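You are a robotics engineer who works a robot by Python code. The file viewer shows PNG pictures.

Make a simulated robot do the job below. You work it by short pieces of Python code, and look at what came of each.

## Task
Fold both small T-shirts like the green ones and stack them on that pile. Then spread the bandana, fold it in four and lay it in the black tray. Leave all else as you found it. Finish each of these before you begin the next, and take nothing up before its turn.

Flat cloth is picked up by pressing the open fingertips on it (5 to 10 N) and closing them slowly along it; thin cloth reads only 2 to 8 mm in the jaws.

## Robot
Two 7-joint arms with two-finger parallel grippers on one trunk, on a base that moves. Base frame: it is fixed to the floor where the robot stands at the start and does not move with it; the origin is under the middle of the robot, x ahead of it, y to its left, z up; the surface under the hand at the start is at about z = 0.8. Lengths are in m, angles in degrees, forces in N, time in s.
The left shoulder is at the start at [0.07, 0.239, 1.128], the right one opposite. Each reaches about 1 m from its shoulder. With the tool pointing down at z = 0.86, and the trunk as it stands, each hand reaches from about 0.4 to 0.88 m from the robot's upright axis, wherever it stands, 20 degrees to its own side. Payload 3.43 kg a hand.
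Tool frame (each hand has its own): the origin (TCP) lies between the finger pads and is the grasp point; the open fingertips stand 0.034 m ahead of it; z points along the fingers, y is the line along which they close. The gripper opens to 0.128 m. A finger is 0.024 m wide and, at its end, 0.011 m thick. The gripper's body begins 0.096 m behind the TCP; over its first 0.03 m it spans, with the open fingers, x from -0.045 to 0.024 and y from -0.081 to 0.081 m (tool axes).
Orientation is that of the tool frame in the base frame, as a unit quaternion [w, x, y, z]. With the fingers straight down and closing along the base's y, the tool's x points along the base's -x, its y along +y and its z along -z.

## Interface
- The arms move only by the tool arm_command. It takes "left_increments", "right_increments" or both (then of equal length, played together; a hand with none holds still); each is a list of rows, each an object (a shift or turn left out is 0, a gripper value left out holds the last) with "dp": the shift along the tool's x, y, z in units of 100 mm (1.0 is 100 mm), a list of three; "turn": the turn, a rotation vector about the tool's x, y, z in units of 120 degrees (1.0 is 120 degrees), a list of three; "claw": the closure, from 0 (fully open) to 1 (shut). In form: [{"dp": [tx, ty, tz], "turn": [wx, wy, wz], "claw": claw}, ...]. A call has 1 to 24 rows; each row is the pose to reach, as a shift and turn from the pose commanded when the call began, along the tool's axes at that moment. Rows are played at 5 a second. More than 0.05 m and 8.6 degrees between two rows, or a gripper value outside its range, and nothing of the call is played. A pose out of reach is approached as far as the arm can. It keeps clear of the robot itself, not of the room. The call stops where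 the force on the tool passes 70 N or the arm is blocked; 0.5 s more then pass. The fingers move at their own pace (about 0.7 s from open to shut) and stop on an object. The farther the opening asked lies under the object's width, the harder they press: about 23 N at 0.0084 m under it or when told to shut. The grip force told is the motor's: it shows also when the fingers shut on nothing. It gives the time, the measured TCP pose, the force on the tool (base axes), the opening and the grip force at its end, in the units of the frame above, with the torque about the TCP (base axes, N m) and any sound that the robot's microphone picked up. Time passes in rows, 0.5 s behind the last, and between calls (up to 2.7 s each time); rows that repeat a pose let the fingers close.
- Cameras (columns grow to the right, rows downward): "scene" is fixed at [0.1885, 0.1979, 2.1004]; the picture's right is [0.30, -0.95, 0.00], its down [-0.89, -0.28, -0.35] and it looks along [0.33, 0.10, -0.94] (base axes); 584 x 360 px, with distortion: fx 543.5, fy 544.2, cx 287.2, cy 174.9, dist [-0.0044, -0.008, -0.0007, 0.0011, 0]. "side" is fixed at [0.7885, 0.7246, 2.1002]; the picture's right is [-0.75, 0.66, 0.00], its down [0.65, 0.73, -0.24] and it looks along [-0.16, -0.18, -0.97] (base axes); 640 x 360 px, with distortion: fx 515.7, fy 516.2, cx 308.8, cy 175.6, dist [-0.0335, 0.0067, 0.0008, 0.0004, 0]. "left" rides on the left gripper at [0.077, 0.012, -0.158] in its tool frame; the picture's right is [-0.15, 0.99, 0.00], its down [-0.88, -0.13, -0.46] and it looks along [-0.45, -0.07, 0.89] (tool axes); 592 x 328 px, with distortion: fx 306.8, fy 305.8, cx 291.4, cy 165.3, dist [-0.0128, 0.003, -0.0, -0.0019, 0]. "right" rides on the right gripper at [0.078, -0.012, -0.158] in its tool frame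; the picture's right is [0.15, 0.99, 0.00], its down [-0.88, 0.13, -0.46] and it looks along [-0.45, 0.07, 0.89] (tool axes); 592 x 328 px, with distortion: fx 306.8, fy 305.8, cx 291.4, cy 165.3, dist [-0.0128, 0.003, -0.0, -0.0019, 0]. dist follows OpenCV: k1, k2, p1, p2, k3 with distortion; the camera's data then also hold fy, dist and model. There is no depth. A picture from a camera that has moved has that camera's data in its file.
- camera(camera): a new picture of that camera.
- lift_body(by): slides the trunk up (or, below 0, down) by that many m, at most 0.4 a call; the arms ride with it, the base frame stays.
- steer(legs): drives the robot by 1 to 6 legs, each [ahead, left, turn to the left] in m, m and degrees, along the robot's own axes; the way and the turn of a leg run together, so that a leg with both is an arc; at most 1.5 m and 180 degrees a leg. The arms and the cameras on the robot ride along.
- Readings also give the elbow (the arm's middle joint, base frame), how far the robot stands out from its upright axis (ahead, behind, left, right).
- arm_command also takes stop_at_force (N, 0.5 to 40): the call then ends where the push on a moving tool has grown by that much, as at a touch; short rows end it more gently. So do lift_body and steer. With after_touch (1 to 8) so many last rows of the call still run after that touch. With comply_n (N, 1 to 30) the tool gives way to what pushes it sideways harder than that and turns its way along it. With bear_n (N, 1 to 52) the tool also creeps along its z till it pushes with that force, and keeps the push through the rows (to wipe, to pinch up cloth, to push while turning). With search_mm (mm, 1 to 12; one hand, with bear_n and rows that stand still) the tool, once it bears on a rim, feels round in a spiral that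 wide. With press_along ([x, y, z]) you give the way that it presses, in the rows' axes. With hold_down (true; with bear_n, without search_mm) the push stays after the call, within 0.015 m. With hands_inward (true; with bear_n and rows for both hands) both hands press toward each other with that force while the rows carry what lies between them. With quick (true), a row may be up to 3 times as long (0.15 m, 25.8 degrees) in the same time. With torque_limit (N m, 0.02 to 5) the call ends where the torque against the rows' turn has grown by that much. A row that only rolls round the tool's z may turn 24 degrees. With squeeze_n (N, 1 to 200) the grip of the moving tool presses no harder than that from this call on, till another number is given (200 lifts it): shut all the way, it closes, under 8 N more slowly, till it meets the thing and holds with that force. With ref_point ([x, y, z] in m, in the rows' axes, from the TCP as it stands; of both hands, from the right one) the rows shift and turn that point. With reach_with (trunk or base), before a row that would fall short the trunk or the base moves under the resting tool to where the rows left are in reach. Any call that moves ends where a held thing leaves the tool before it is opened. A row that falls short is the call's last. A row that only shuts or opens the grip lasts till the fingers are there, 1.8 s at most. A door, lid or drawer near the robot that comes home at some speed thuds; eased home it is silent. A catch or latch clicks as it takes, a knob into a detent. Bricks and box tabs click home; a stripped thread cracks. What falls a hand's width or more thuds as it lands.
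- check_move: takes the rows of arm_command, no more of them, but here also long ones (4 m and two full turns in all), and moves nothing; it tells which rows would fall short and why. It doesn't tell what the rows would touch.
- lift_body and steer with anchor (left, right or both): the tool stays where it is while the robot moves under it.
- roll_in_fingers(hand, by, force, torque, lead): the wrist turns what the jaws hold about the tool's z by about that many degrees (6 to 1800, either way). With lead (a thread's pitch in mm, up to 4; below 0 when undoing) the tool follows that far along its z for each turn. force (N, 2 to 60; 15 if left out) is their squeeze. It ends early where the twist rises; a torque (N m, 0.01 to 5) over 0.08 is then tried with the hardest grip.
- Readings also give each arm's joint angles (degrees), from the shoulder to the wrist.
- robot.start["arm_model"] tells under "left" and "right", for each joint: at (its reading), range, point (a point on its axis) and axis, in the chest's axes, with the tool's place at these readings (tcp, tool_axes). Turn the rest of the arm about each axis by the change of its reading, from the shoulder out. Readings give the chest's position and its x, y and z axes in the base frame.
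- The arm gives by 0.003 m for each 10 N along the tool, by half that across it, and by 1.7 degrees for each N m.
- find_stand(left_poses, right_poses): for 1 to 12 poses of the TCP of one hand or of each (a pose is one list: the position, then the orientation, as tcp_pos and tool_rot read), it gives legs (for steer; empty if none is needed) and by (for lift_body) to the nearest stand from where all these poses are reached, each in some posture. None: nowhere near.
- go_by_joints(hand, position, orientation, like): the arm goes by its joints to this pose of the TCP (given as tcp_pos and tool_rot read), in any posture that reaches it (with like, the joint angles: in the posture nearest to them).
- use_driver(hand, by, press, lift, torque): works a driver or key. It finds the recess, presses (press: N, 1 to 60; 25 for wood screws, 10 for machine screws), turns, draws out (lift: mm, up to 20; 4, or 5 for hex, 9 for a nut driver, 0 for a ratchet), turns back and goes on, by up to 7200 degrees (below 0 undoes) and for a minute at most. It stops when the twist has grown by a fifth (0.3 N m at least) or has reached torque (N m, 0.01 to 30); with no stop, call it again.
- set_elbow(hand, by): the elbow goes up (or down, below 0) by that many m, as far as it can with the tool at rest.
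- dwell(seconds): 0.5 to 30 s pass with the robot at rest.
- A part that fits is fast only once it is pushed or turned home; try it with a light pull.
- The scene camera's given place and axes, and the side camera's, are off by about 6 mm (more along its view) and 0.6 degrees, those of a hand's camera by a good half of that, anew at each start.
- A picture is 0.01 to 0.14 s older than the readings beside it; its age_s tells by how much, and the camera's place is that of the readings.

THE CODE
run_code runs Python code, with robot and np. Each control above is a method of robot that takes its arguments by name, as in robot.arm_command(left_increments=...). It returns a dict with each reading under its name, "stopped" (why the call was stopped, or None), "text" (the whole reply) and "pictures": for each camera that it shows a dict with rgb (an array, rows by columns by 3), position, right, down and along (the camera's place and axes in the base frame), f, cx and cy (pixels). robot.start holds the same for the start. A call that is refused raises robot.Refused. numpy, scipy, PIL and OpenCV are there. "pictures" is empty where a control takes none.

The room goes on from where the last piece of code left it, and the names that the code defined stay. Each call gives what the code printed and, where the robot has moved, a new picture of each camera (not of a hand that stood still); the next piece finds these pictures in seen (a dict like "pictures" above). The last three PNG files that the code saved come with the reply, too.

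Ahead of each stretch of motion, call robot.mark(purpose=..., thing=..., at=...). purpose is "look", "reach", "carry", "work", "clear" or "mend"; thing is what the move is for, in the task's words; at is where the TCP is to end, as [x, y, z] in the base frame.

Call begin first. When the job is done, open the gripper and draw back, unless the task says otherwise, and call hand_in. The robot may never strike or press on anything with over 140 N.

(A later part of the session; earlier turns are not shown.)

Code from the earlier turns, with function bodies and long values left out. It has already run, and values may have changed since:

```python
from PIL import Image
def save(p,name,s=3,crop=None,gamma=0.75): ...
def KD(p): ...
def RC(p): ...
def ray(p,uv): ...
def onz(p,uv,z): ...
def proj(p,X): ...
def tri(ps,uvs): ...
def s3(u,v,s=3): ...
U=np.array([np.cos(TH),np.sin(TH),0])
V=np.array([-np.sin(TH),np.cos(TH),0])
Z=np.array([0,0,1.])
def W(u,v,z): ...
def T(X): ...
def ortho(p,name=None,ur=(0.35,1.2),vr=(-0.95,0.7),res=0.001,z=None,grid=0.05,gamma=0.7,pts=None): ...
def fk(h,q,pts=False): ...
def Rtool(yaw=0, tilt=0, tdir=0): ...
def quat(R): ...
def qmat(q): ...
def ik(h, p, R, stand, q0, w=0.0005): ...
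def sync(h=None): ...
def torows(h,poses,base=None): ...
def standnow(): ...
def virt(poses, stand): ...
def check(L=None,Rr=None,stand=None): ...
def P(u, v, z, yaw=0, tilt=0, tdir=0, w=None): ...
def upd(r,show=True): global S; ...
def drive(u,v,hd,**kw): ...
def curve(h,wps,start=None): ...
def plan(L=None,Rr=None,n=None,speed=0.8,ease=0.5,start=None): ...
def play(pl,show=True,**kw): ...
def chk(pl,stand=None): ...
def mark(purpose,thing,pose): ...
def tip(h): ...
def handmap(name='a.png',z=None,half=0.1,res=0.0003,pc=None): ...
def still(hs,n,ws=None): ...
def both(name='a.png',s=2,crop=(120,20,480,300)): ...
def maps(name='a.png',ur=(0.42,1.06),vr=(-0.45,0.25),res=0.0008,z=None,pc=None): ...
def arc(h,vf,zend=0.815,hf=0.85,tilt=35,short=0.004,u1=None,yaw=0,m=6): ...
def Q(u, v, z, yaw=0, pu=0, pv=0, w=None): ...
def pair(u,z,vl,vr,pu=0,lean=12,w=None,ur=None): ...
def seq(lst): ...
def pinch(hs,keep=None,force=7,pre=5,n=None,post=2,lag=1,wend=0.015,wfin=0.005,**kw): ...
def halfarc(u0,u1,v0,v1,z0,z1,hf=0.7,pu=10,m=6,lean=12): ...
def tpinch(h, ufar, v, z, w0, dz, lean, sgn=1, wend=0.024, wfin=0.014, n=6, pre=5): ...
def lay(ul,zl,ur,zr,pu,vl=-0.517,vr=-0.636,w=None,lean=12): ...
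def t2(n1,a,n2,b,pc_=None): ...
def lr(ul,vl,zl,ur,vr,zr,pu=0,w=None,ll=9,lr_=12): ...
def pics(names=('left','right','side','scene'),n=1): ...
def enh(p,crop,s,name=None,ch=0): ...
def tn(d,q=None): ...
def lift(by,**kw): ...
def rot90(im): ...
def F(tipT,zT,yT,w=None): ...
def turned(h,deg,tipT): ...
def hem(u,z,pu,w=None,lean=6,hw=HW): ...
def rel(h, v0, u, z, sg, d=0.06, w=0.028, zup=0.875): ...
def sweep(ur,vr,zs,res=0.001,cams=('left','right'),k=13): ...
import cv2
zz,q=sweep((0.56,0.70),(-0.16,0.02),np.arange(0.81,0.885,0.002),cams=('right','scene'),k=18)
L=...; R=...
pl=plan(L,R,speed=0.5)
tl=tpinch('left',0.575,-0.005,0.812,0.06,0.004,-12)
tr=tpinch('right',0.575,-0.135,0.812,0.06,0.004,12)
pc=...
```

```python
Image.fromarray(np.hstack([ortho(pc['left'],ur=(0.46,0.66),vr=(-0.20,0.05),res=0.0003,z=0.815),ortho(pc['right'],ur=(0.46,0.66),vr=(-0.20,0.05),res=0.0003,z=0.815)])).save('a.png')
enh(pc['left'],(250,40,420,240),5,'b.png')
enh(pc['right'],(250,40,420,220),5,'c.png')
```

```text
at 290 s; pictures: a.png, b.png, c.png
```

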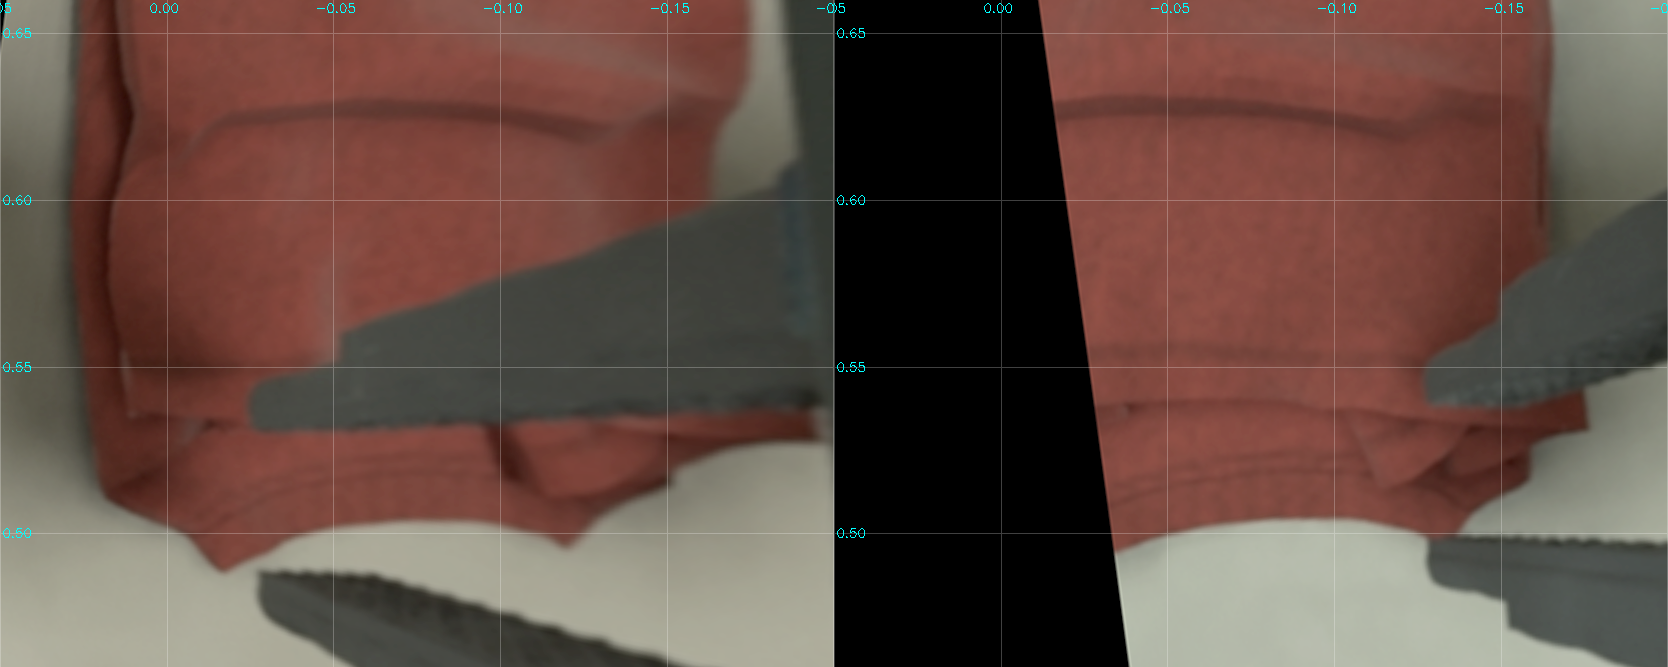

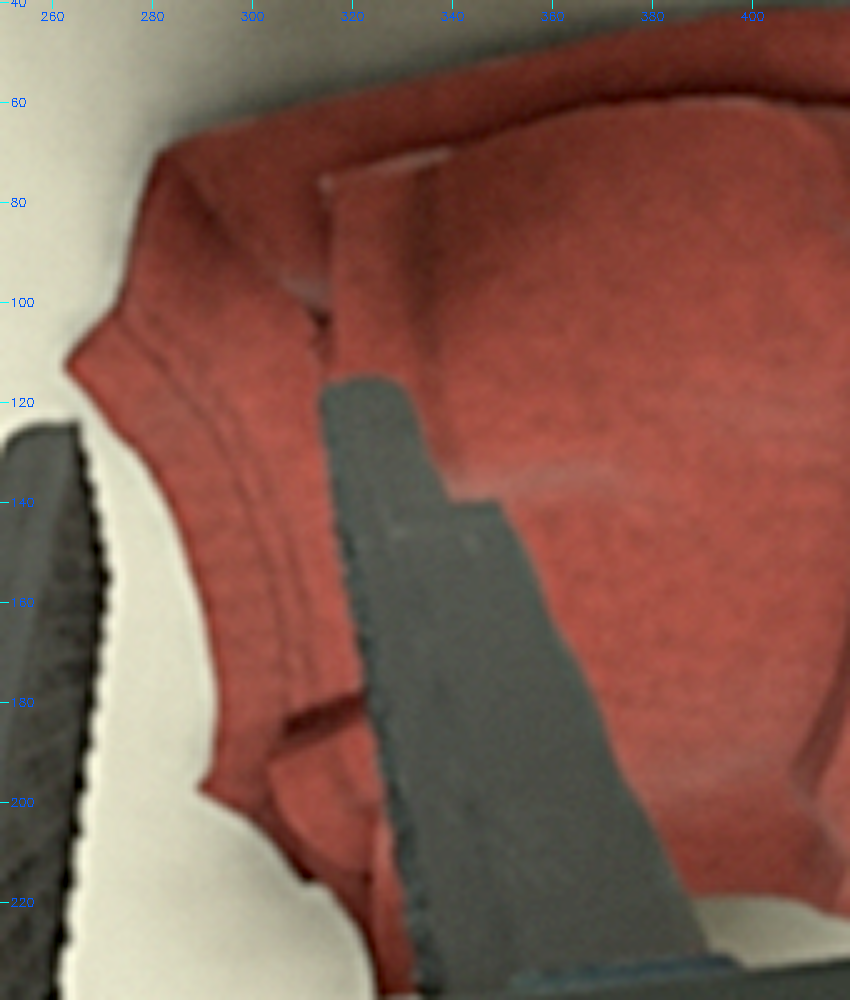

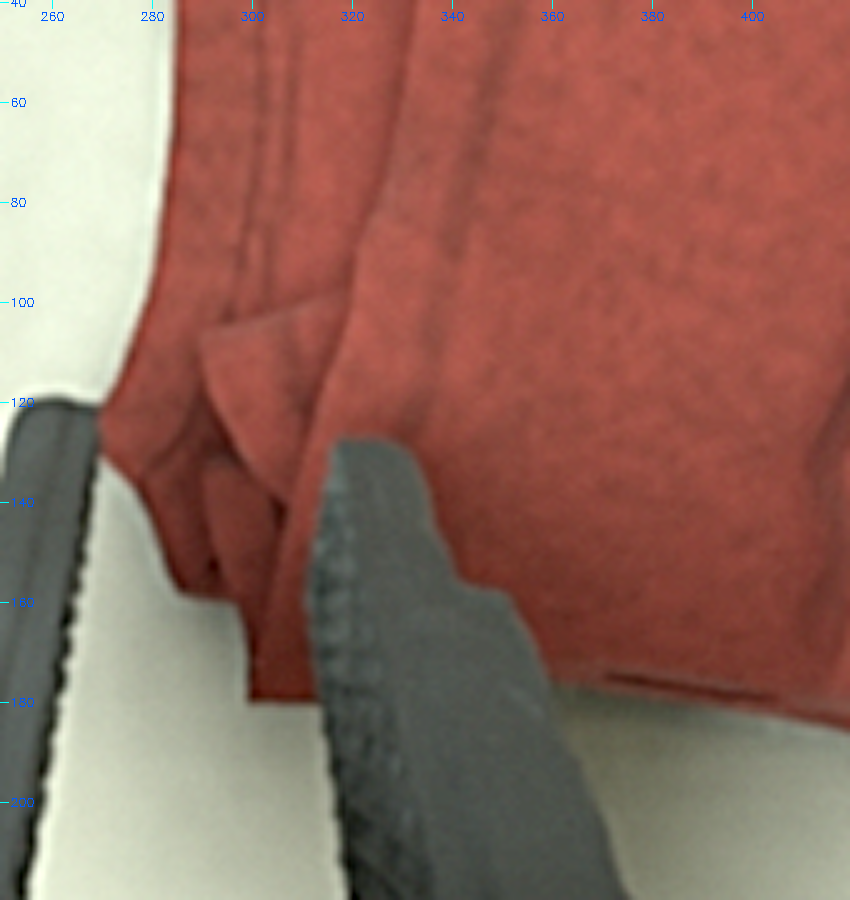

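```python
tl=tpinch('left',0.572,-0.011,0.815,0.06,0.004,-12);tr=tpinch('right',0.573,-0.132,0.815,0.06,0.004,12)
m=pair(0.540,0.845,-0.011,-0.132,3,12,0.06)
pl=plan([m[0],tl[0]],[m[1],tr[0]],speed=0.55);print(chk(pl))
mark('reach','red T-shirt: folded bundle at the shoulders',tr[-1])
if 'every row' in chk(pl):
    r=play(pl)
    r=play({'left':tl,'right':tr},bear_n=10)
pc=pics(('scene','side','left','right'),4)
save(np.hstack([pc[h]['rgb'][0:260,150:570] for h in('left','right')]),'b.png',s=2,gamma=0.6)
maps('m.png',(0.42,0.84),(-0.28,0.14),0.0005,0.82,pc=pc)
```

```text
N=4 every row is in reach
t=291.8 stop=None
  left tip=[ 0.5424 -0.0106  0.815 ] F=[ 1.2 -0.3 -0.4] open=0.0596 g=0.0
  right tip=[ 0.5433 -0.132   0.8147] F=[-0.3  1.1  0.4] open=0.0596 g=0.1
t=295.5 stop=None
  left tip=[ 0.5655 -0.0129  0.8091] F=[ 0.8 -0.4 11.6] open=0.0081 g=18.5
  right tip=[ 0.5666 -0.1297  0.8086] F=[-2.3  1.9 10.7] open=0.0087 g=17.6
at 296 s; pictures: scene, right, left, side, b.png, m.png
```

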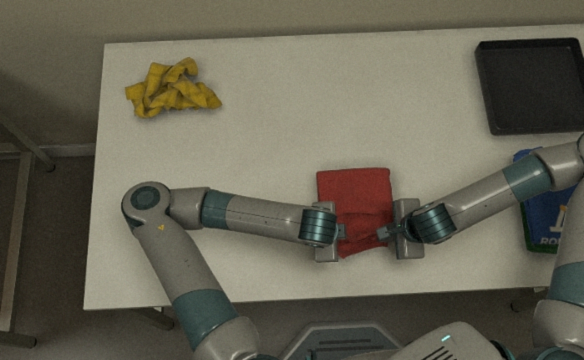

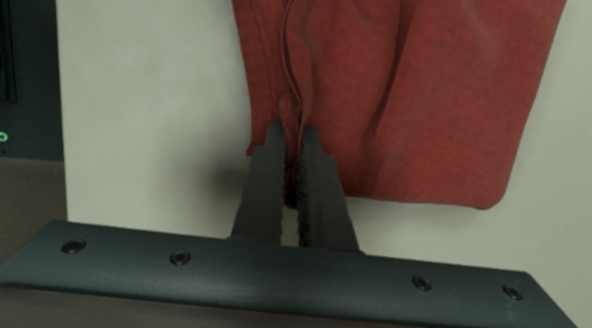

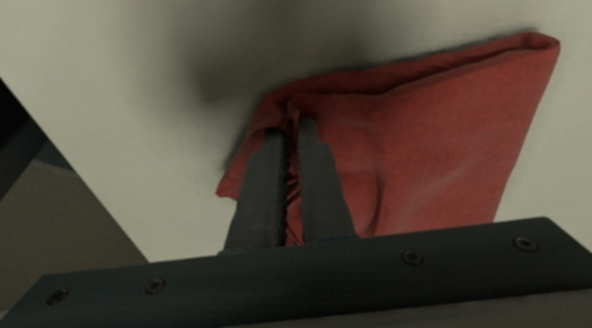

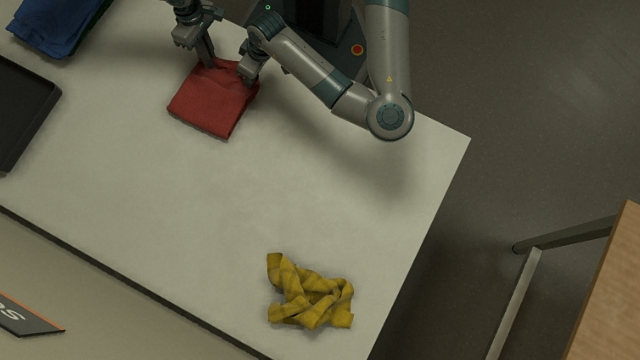

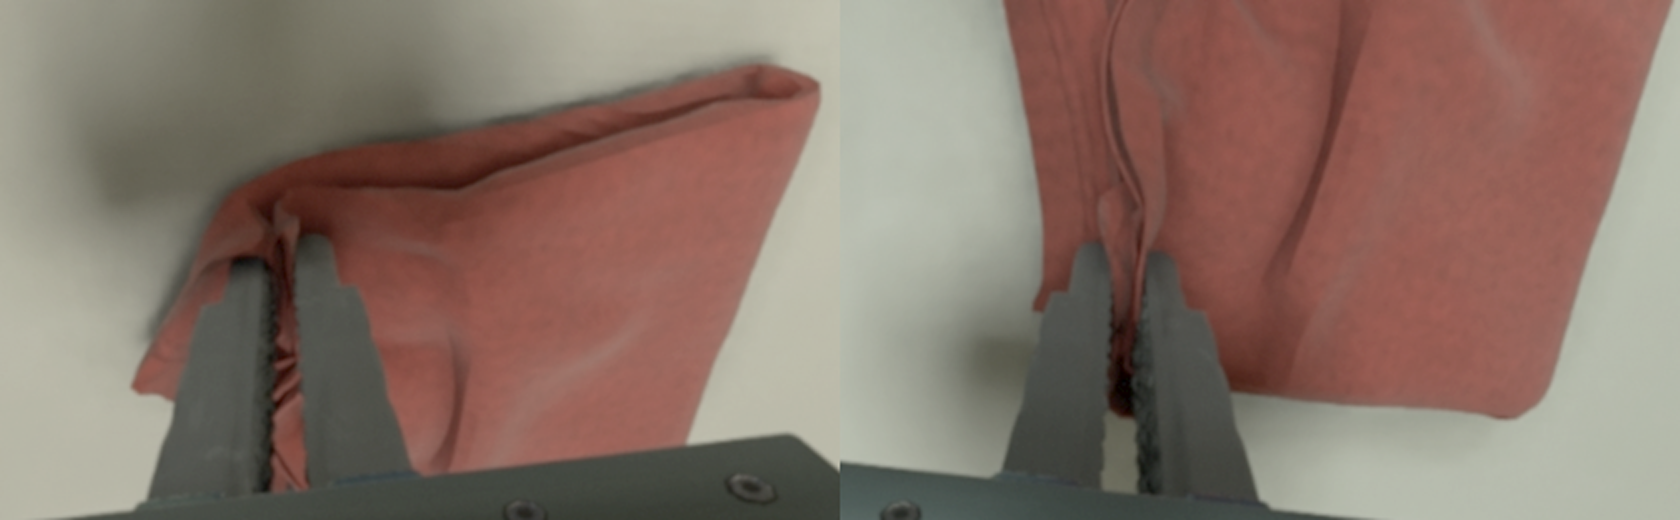

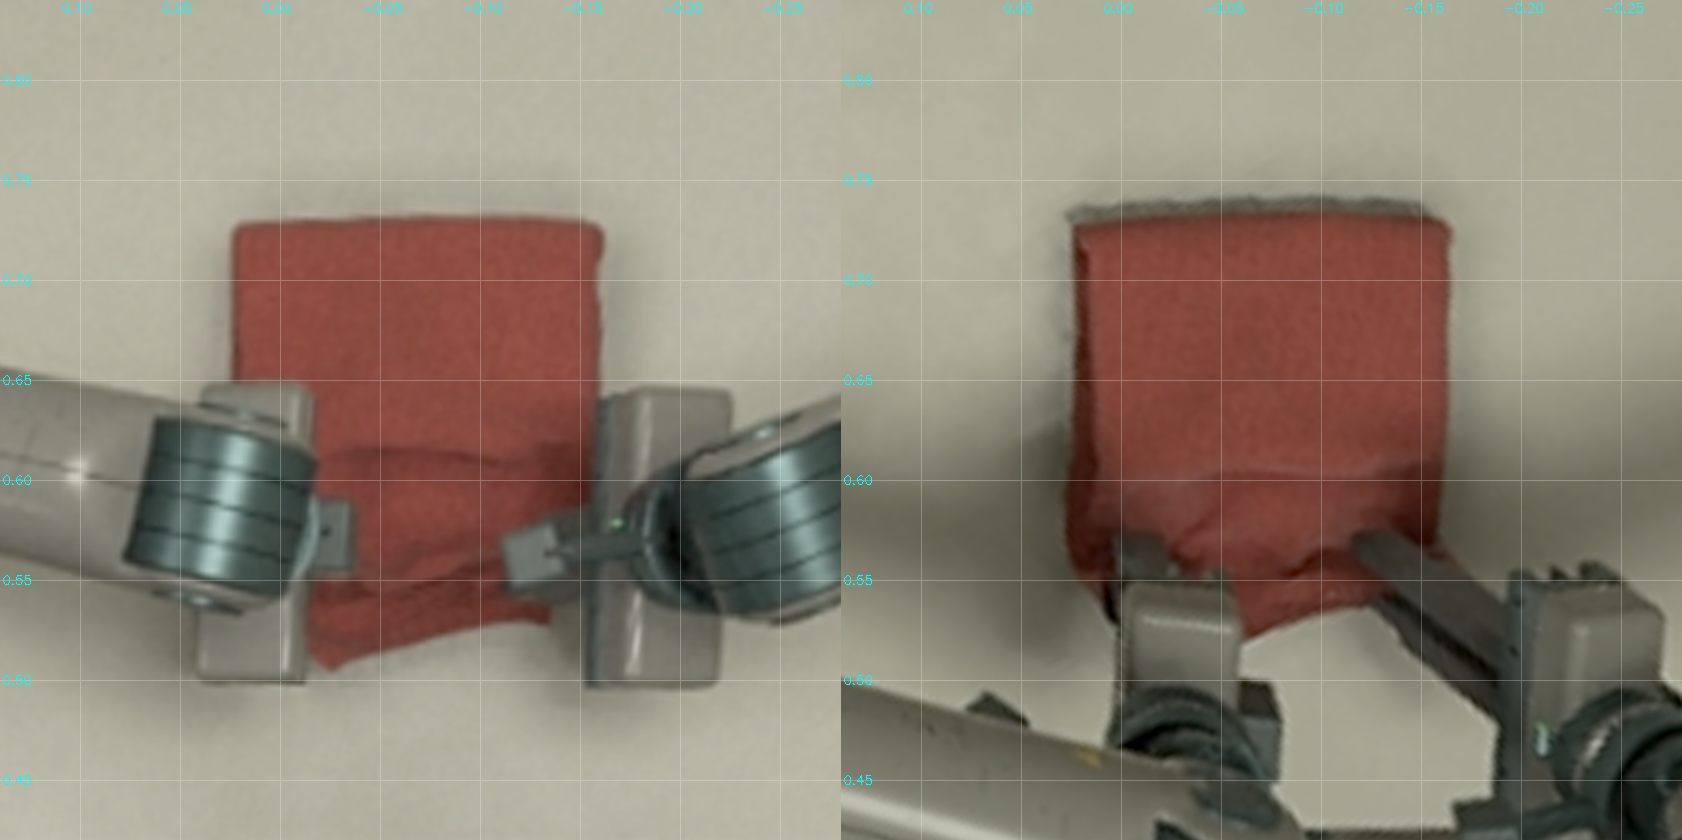

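```python
VL,VR=-0.0125,-0.1305
def hp(u,z,pu,w=None,dv=0,lean=12): return pair(u,z,VL+dv,VR+dv,pu,lean,w)
L,R=seq([hp(0.567,0.83,3),hp(0.574,0.875,-8)])
pl=plan(L,R,n=5);print(chk(pl))
mark('carry','red T-shirt: to the pile',R[-1])
r=play(pl)
pc=pics(('scene','side','left','right'),4)
save(np.hstack([pc[h]['rgb'][0:260,120:540] for h in('left','right')]),'b.png',s=2,gamma=0.6)
enh(pc['scene'],(295,155,420,275),8,'a.png')
```

```text
N=5 every row is in reach
t=297.7 stop=None
  left tip=[ 0.5745 -0.0121  0.8709] F=[ 1.7 -0.1 -0.8] open=0.0073 g=16.7
  right tip=[ 0.5747 -0.1311  0.8708] F=[-0.   0.5 -1.1] open=0.0081 g=16.3
at 302 s; pictures: scene, right, left, side, b.png, a.png
```

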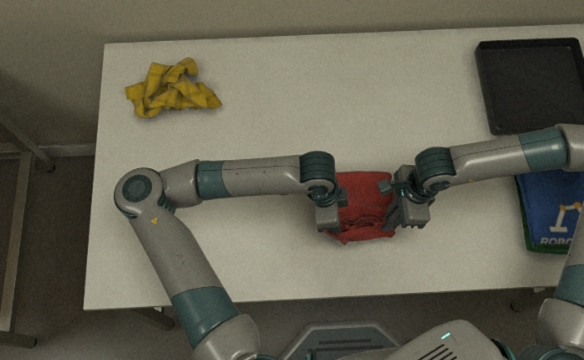

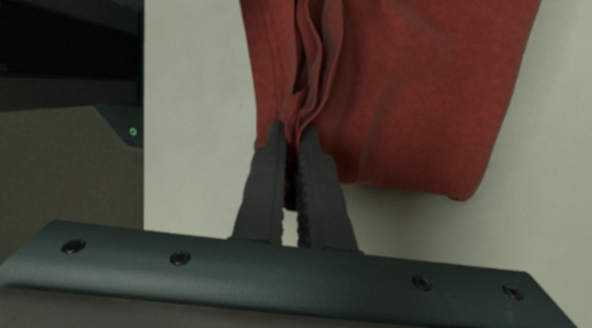

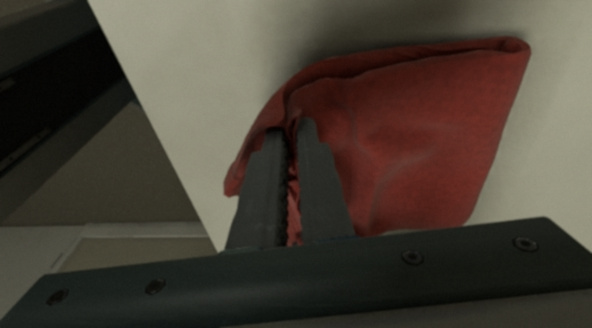

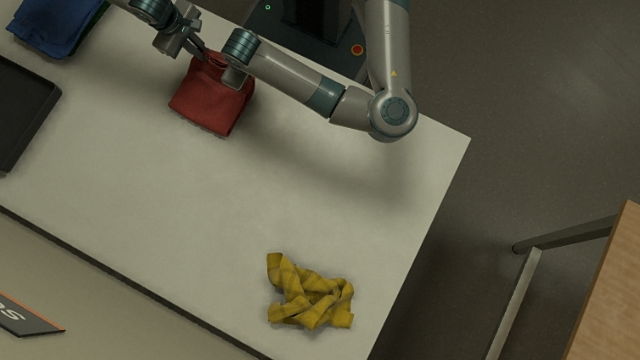

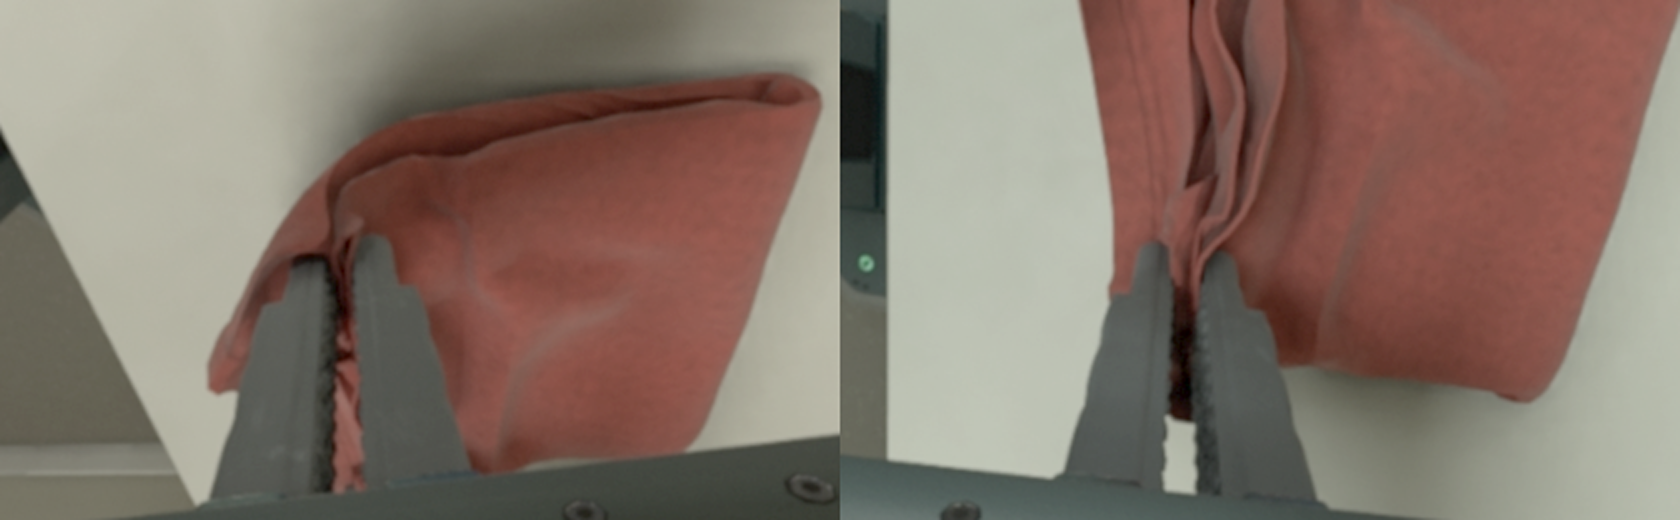

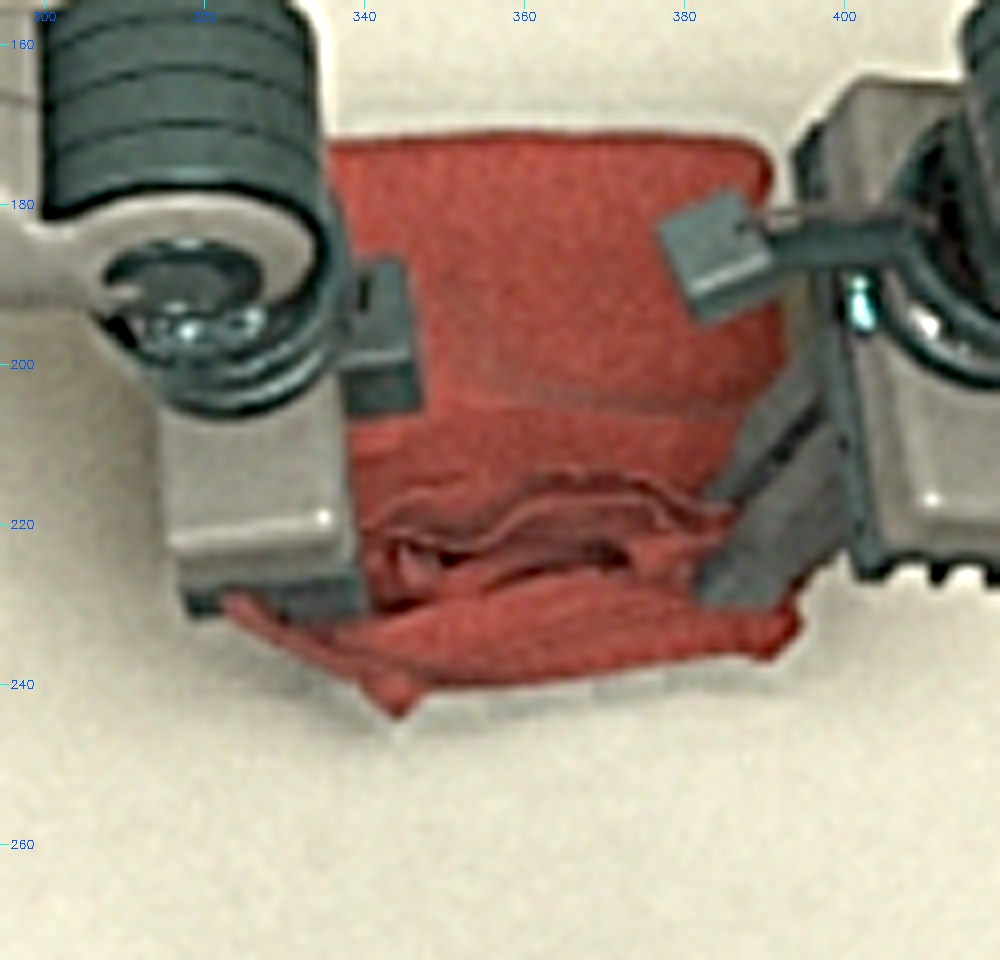

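```python
L,R=seq([hp(0.585,0.93,-18),hp(0.585,0.99,-30),hp(0.555,1.045,-38)])
pl=plan(L,R,speed=0.7);print(chk(pl))
mark('carry','red T-shirt: to the pile',R[-1])
if 'every row' in chk(pl): r=play(pl)
pc=pics(('scene','side','left','right'),4)
save(np.hstack([pc[h]['rgb'] for h in('left','right')]),'b.png',s=1.5,gamma=0.6)
enh(pc['scene'],(295,130,450,290),6,'a.png')
enh(pc['side'],(130,0,290,140),6,'c.png')
```

```text
N=6 every row is in reach
t=303.9 stop=None
  left tip=[ 0.5566 -0.0134  1.0405] F=[ 2.2 -0.1 -2.1] open=0.0070 g=16.0
  right tip=[ 0.5563 -0.1307  1.0404] F=[ 0.8 -0.2 -1.5] open=0.0081 g=15.8
at 306 s; pictures: scene, right, left, side, b.png, a.png, c.png
```

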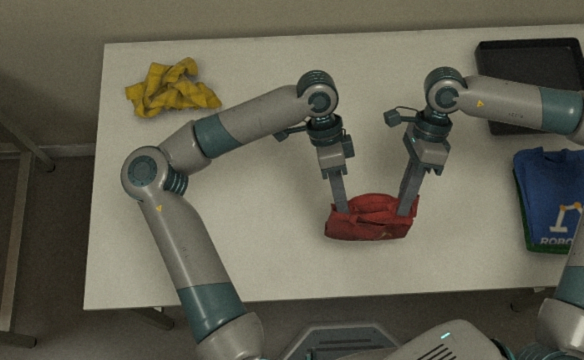

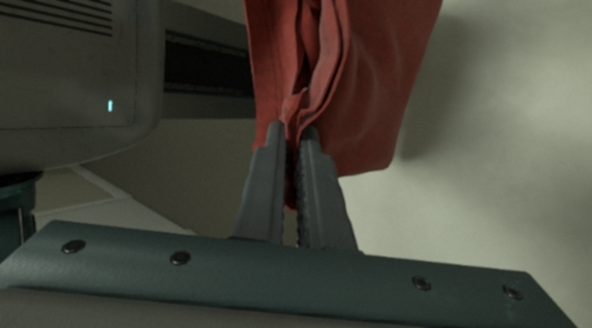

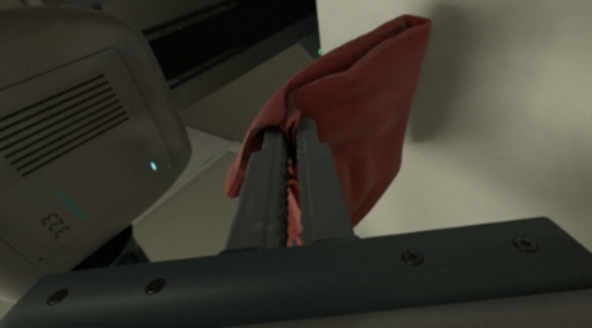

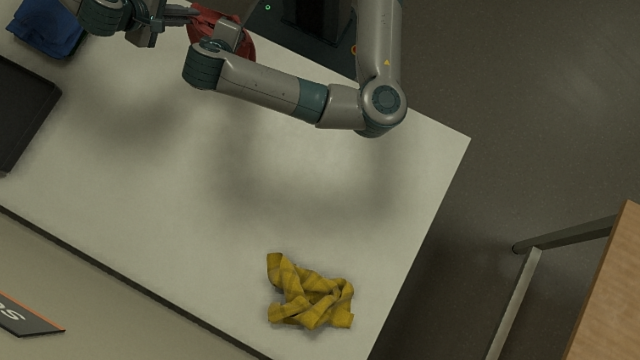

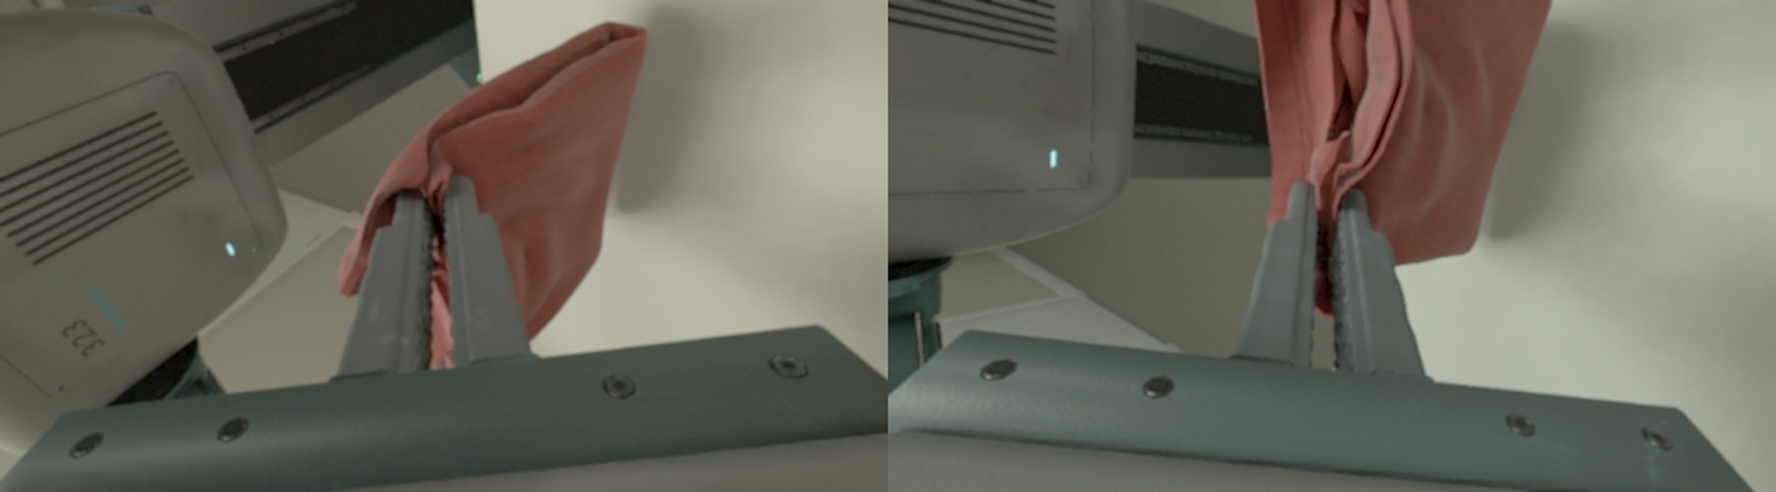

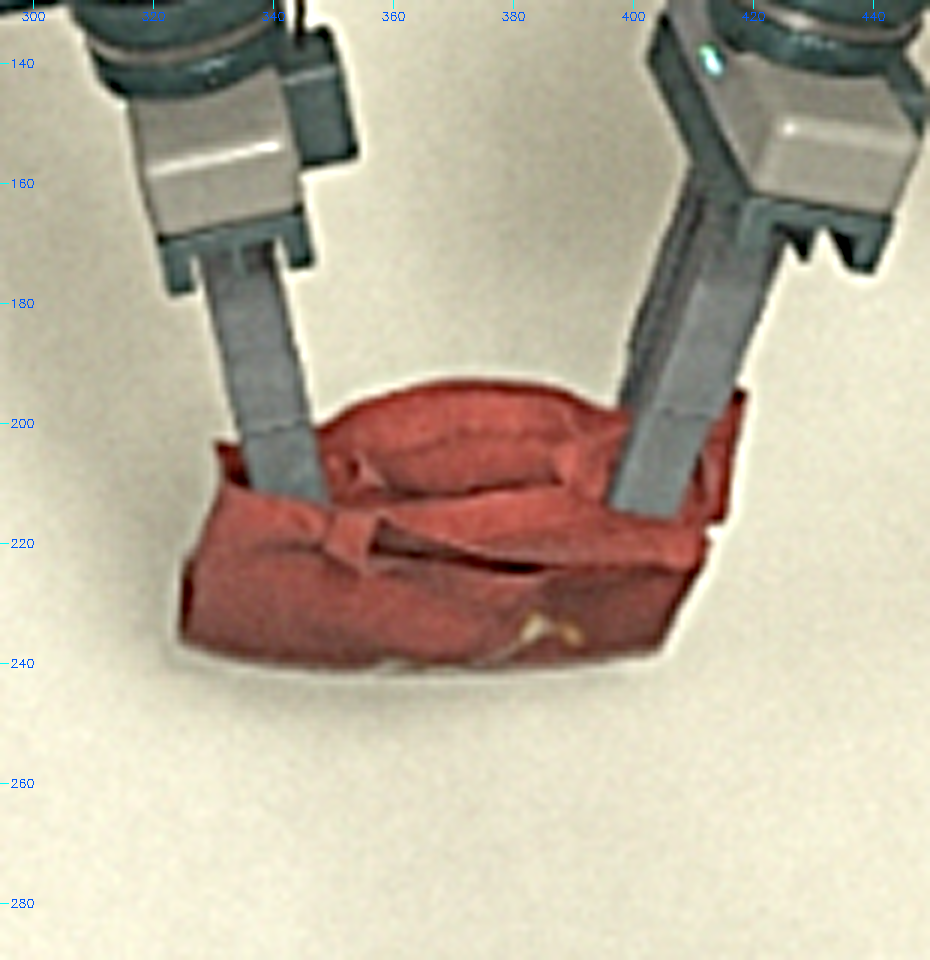

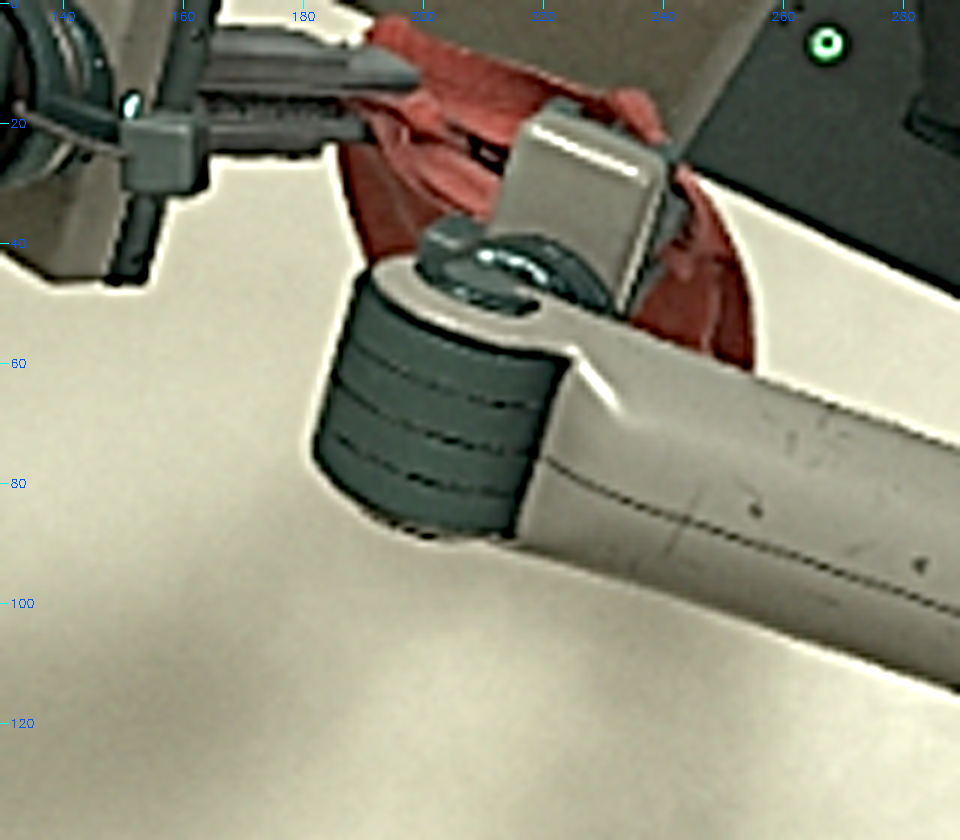

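```python
print('R bottom',tn({'left':(400,166),'right':(391,167)}))
print('L bottom',tn({'left':(417,16),'scene':(324.5,235)}),tn({'left':(405,16),'scene':(324.5,236)}))
Image.fromarray(np.hstack([ortho(pc[n],ur=(0.44,0.82),vr=(-0.76,-0.40),res=0.0005,z=0.855) for n in('scene','side')])).save('a.png')
```

```text
R bottom (array([ 0.5721, -0.1692,  0.8557]), [[1.4, 0.2], [-1.5, -0.4]])
L bottom (array([0.562 , 0.0113, 0.8298]), [[-0.6, -3.9], [1.4, -0.6]]) (array([0.5554, 0.0139, 0.8449]), [[-0.4, -2.7], [1.0, -0.4]])
at 306 s; pictures: a.png
```

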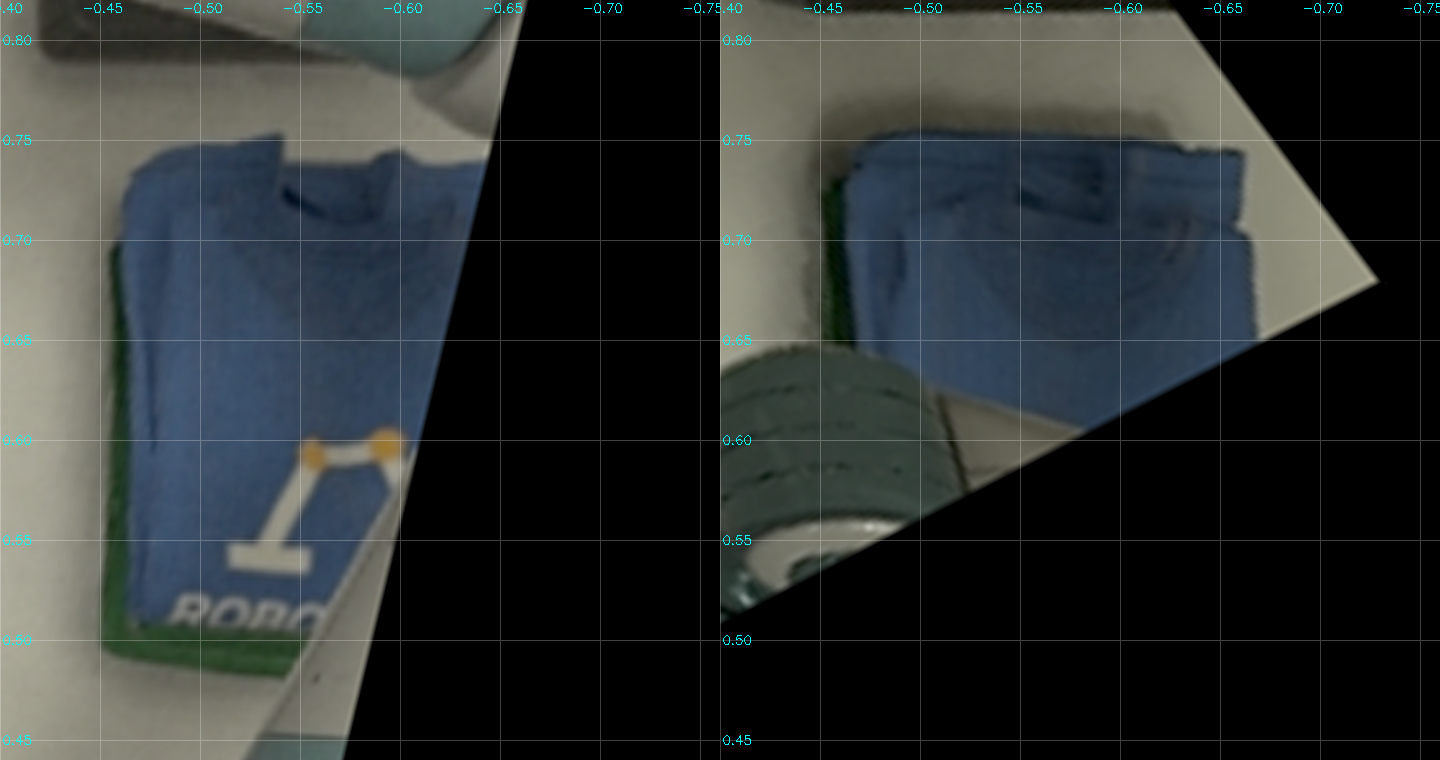

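```python
sync()
L,R=seq([hp(0.555,1.067,-38)])
pl=plan(L,R,n=2);print(chk(pl))
mark('carry','red T-shirt: to the pile',hp(0.466,1.067,-38,dv=-0.499)[1])
if 'every row' in chk(pl):
    r=play(pl,show=False)
    drive(0.06,-0.583,0)
pc=pics(('scene','side','left','right'),4)
save(np.hstack([pc[h]['rgb'] for h in('left','right')]),'b.png',s=1.5,gamma=0.6)
```

```text
N=2 every row is in reach
t=309.6 stop=None
  left tip=[ 0.4668 -0.5096  1.0665] F=[ 2.2 -0.2 -1.8] open=0.0070 g=16.2
  right tip=[ 0.4651 -0.6271  1.0666] F=[ 0.8 -0.1 -1.1] open=0.0081 g=16.0
stand [ 0.057 -0.573 -0.3    1.16 ]
at 310 s; pictures: scene, right, left, side, b.png
```

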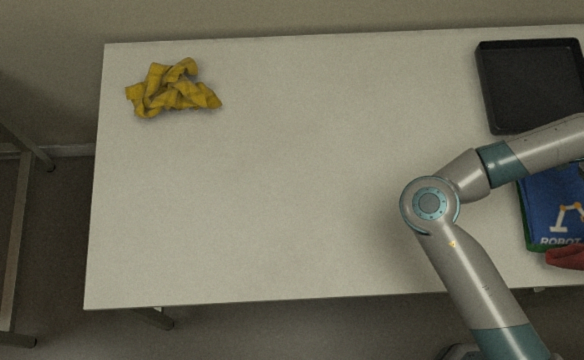

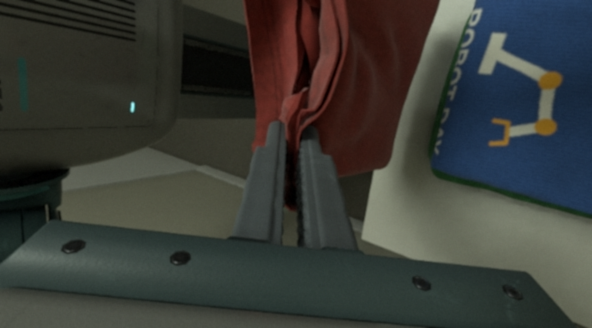

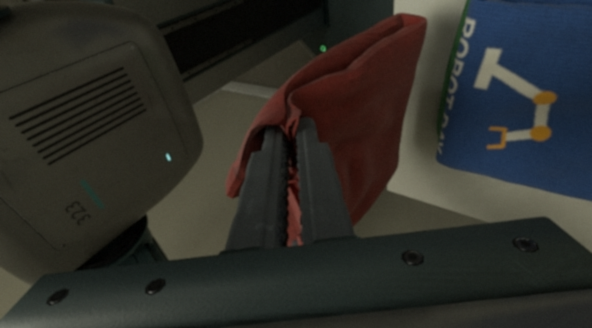

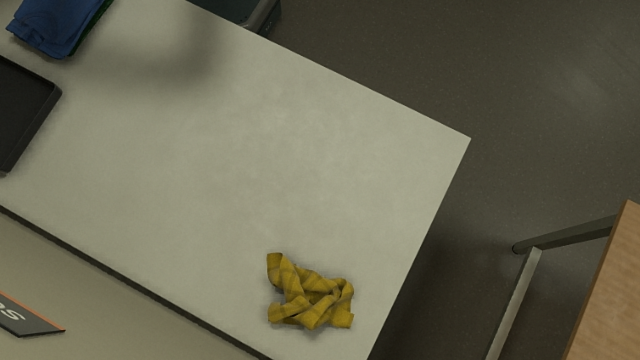

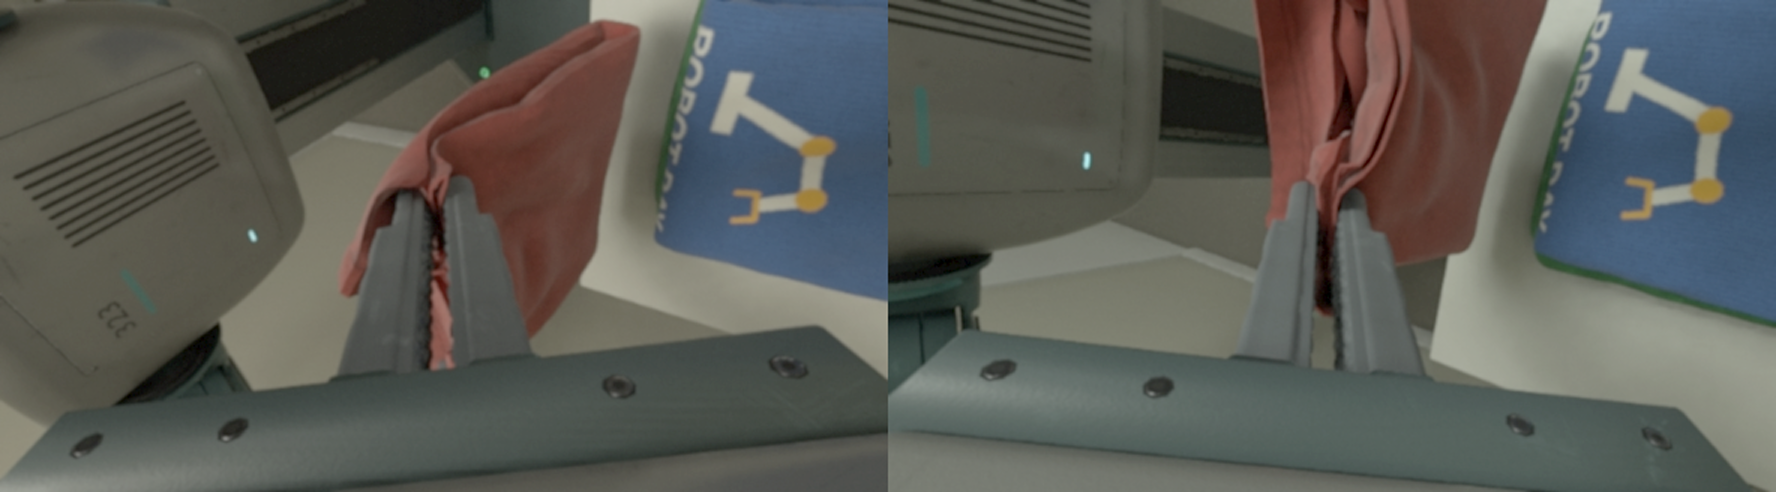

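```python
print('R bottom',tn({'left':(397,164),'right':(388,166)}))
print('blue near R corner',tn({'left':(439,160),'right':(434,169)}))
print('joint1',tn({'left':(545,98),'right':(550,80)}),'joint2',tn({'left':(541,133),'right':(546,127)}))
print('foot',tn({'left':(474,86),'right':(479,72)}),tn({'left':(487,48),'right':(493,32)}))
Image.fromarray(np.hstack([ortho(pc[n],ur=(0.42,0.66),vr=(-0.72,-0.44),res=0.00035,z=0.858) for n in('left','right')])).save('a.png')
```

```text
R bottom (array([ 0.4767, -0.6674,  0.8823]), [[1.1, 0.2], [-1.2, -0.3]])
blue near R corner (array([ 0.5221, -0.6623,  0.8591]), [[1.2, 0.2], [-1.4, -0.4]])
joint1 (array([ 0.601 , -0.5564,  0.8681]), [[0.4, 0.1], [-0.5, -0.1]]) joint2 (array([ 0.6094, -0.598 ,  0.8592]), [[0.7, 0.2], [-0.8, -0.1]])
foot (array([ 0.5425, -0.5539,  0.8668]), [[1.1, 0.1], [-1.1, -0.1]]) (array([ 0.5457, -0.5158,  0.8661]), [[0.8, 0.1], [-0.8, -0.1]])
at 310 s; pictures: a.png
```

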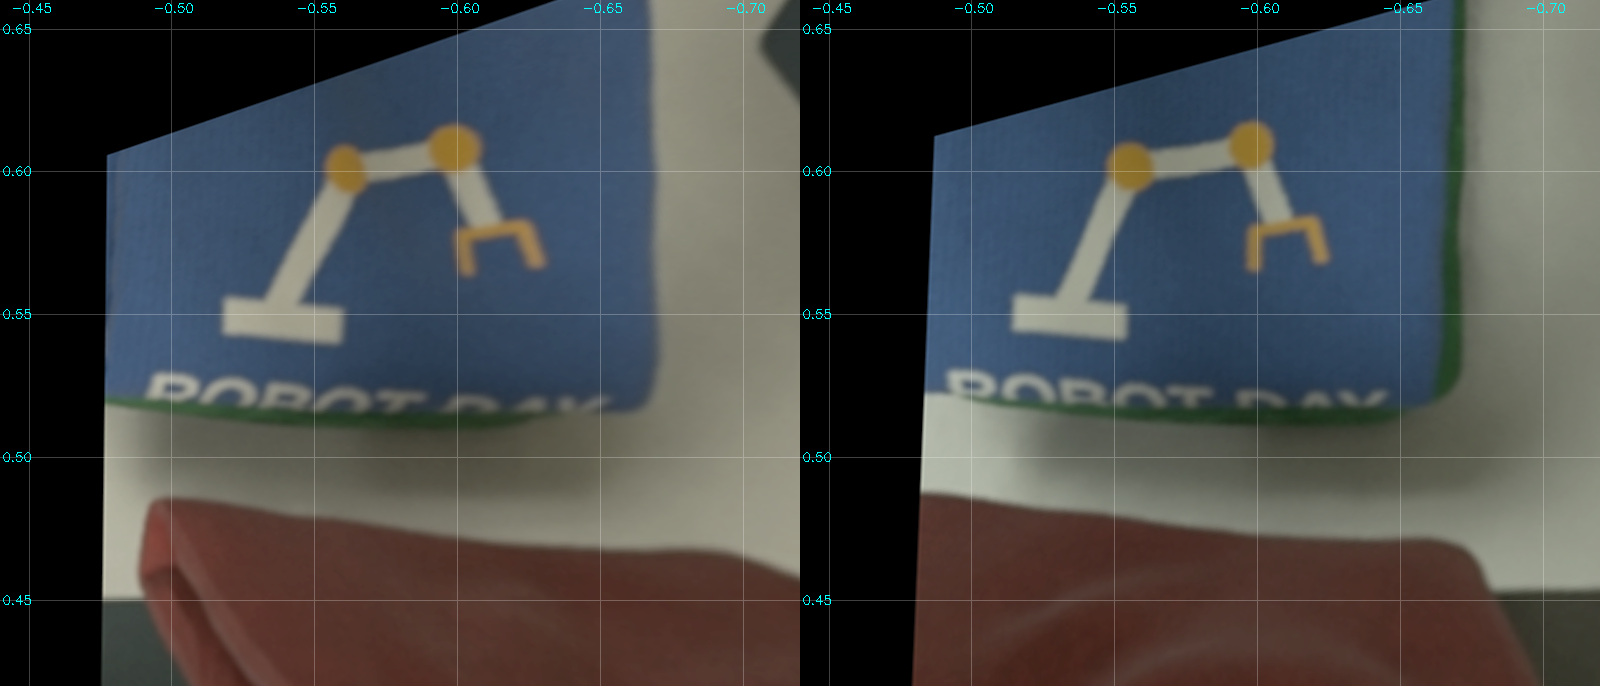

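```python
VL,VR=-0.509,-0.627
L,R=seq([hp(0.474,1.04,-38),hp(0.51,1.031,-38),hp(0.568,1.021,-40),hp(0.617,0.995,-42),hp(0.655,0.953,-42)])
L2,R2=seq([hp(0.68,0.916,-42),hp(0.687,0.897,-42)])
print(chk(plan(L+L2,R+R2,speed=0.5)))
pl=plan(L,R,speed=0.45);print(chk(pl))
mark('carry','red T-shirt: onto the pile',R2[-1])
if 'every row' in chk(pl): r=play(pl)
pc=pics(('scene','side','left','right'),4)
save(np.hstack([pc[h]['rgb'] for h in('left','right')]),'b.png',s=1.5,gamma=0.6)
Image.fromarray(np.hstack([ortho(pc[n],ur=(0.44,0.82),vr=(-0.72,-0.42),res=0.0005,z=0.865) for n in('scene','side','left')])).save('a.png')
```

```text
N=14 every row is in reach
N=12 every row is in reach
t=313.1 stop=None
  left tip=[ 0.6547 -0.5104  0.9535] F=[ 1.5 -0.6 -2.1] open=0.0070 g=16.2
  right tip=[ 0.6546 -0.629   0.9532] F=[ 0.1 -0.8 -0.8] open=0.0081 g=15.5
at 316 s; pictures: scene, right, left, side, b.png, a.png
```

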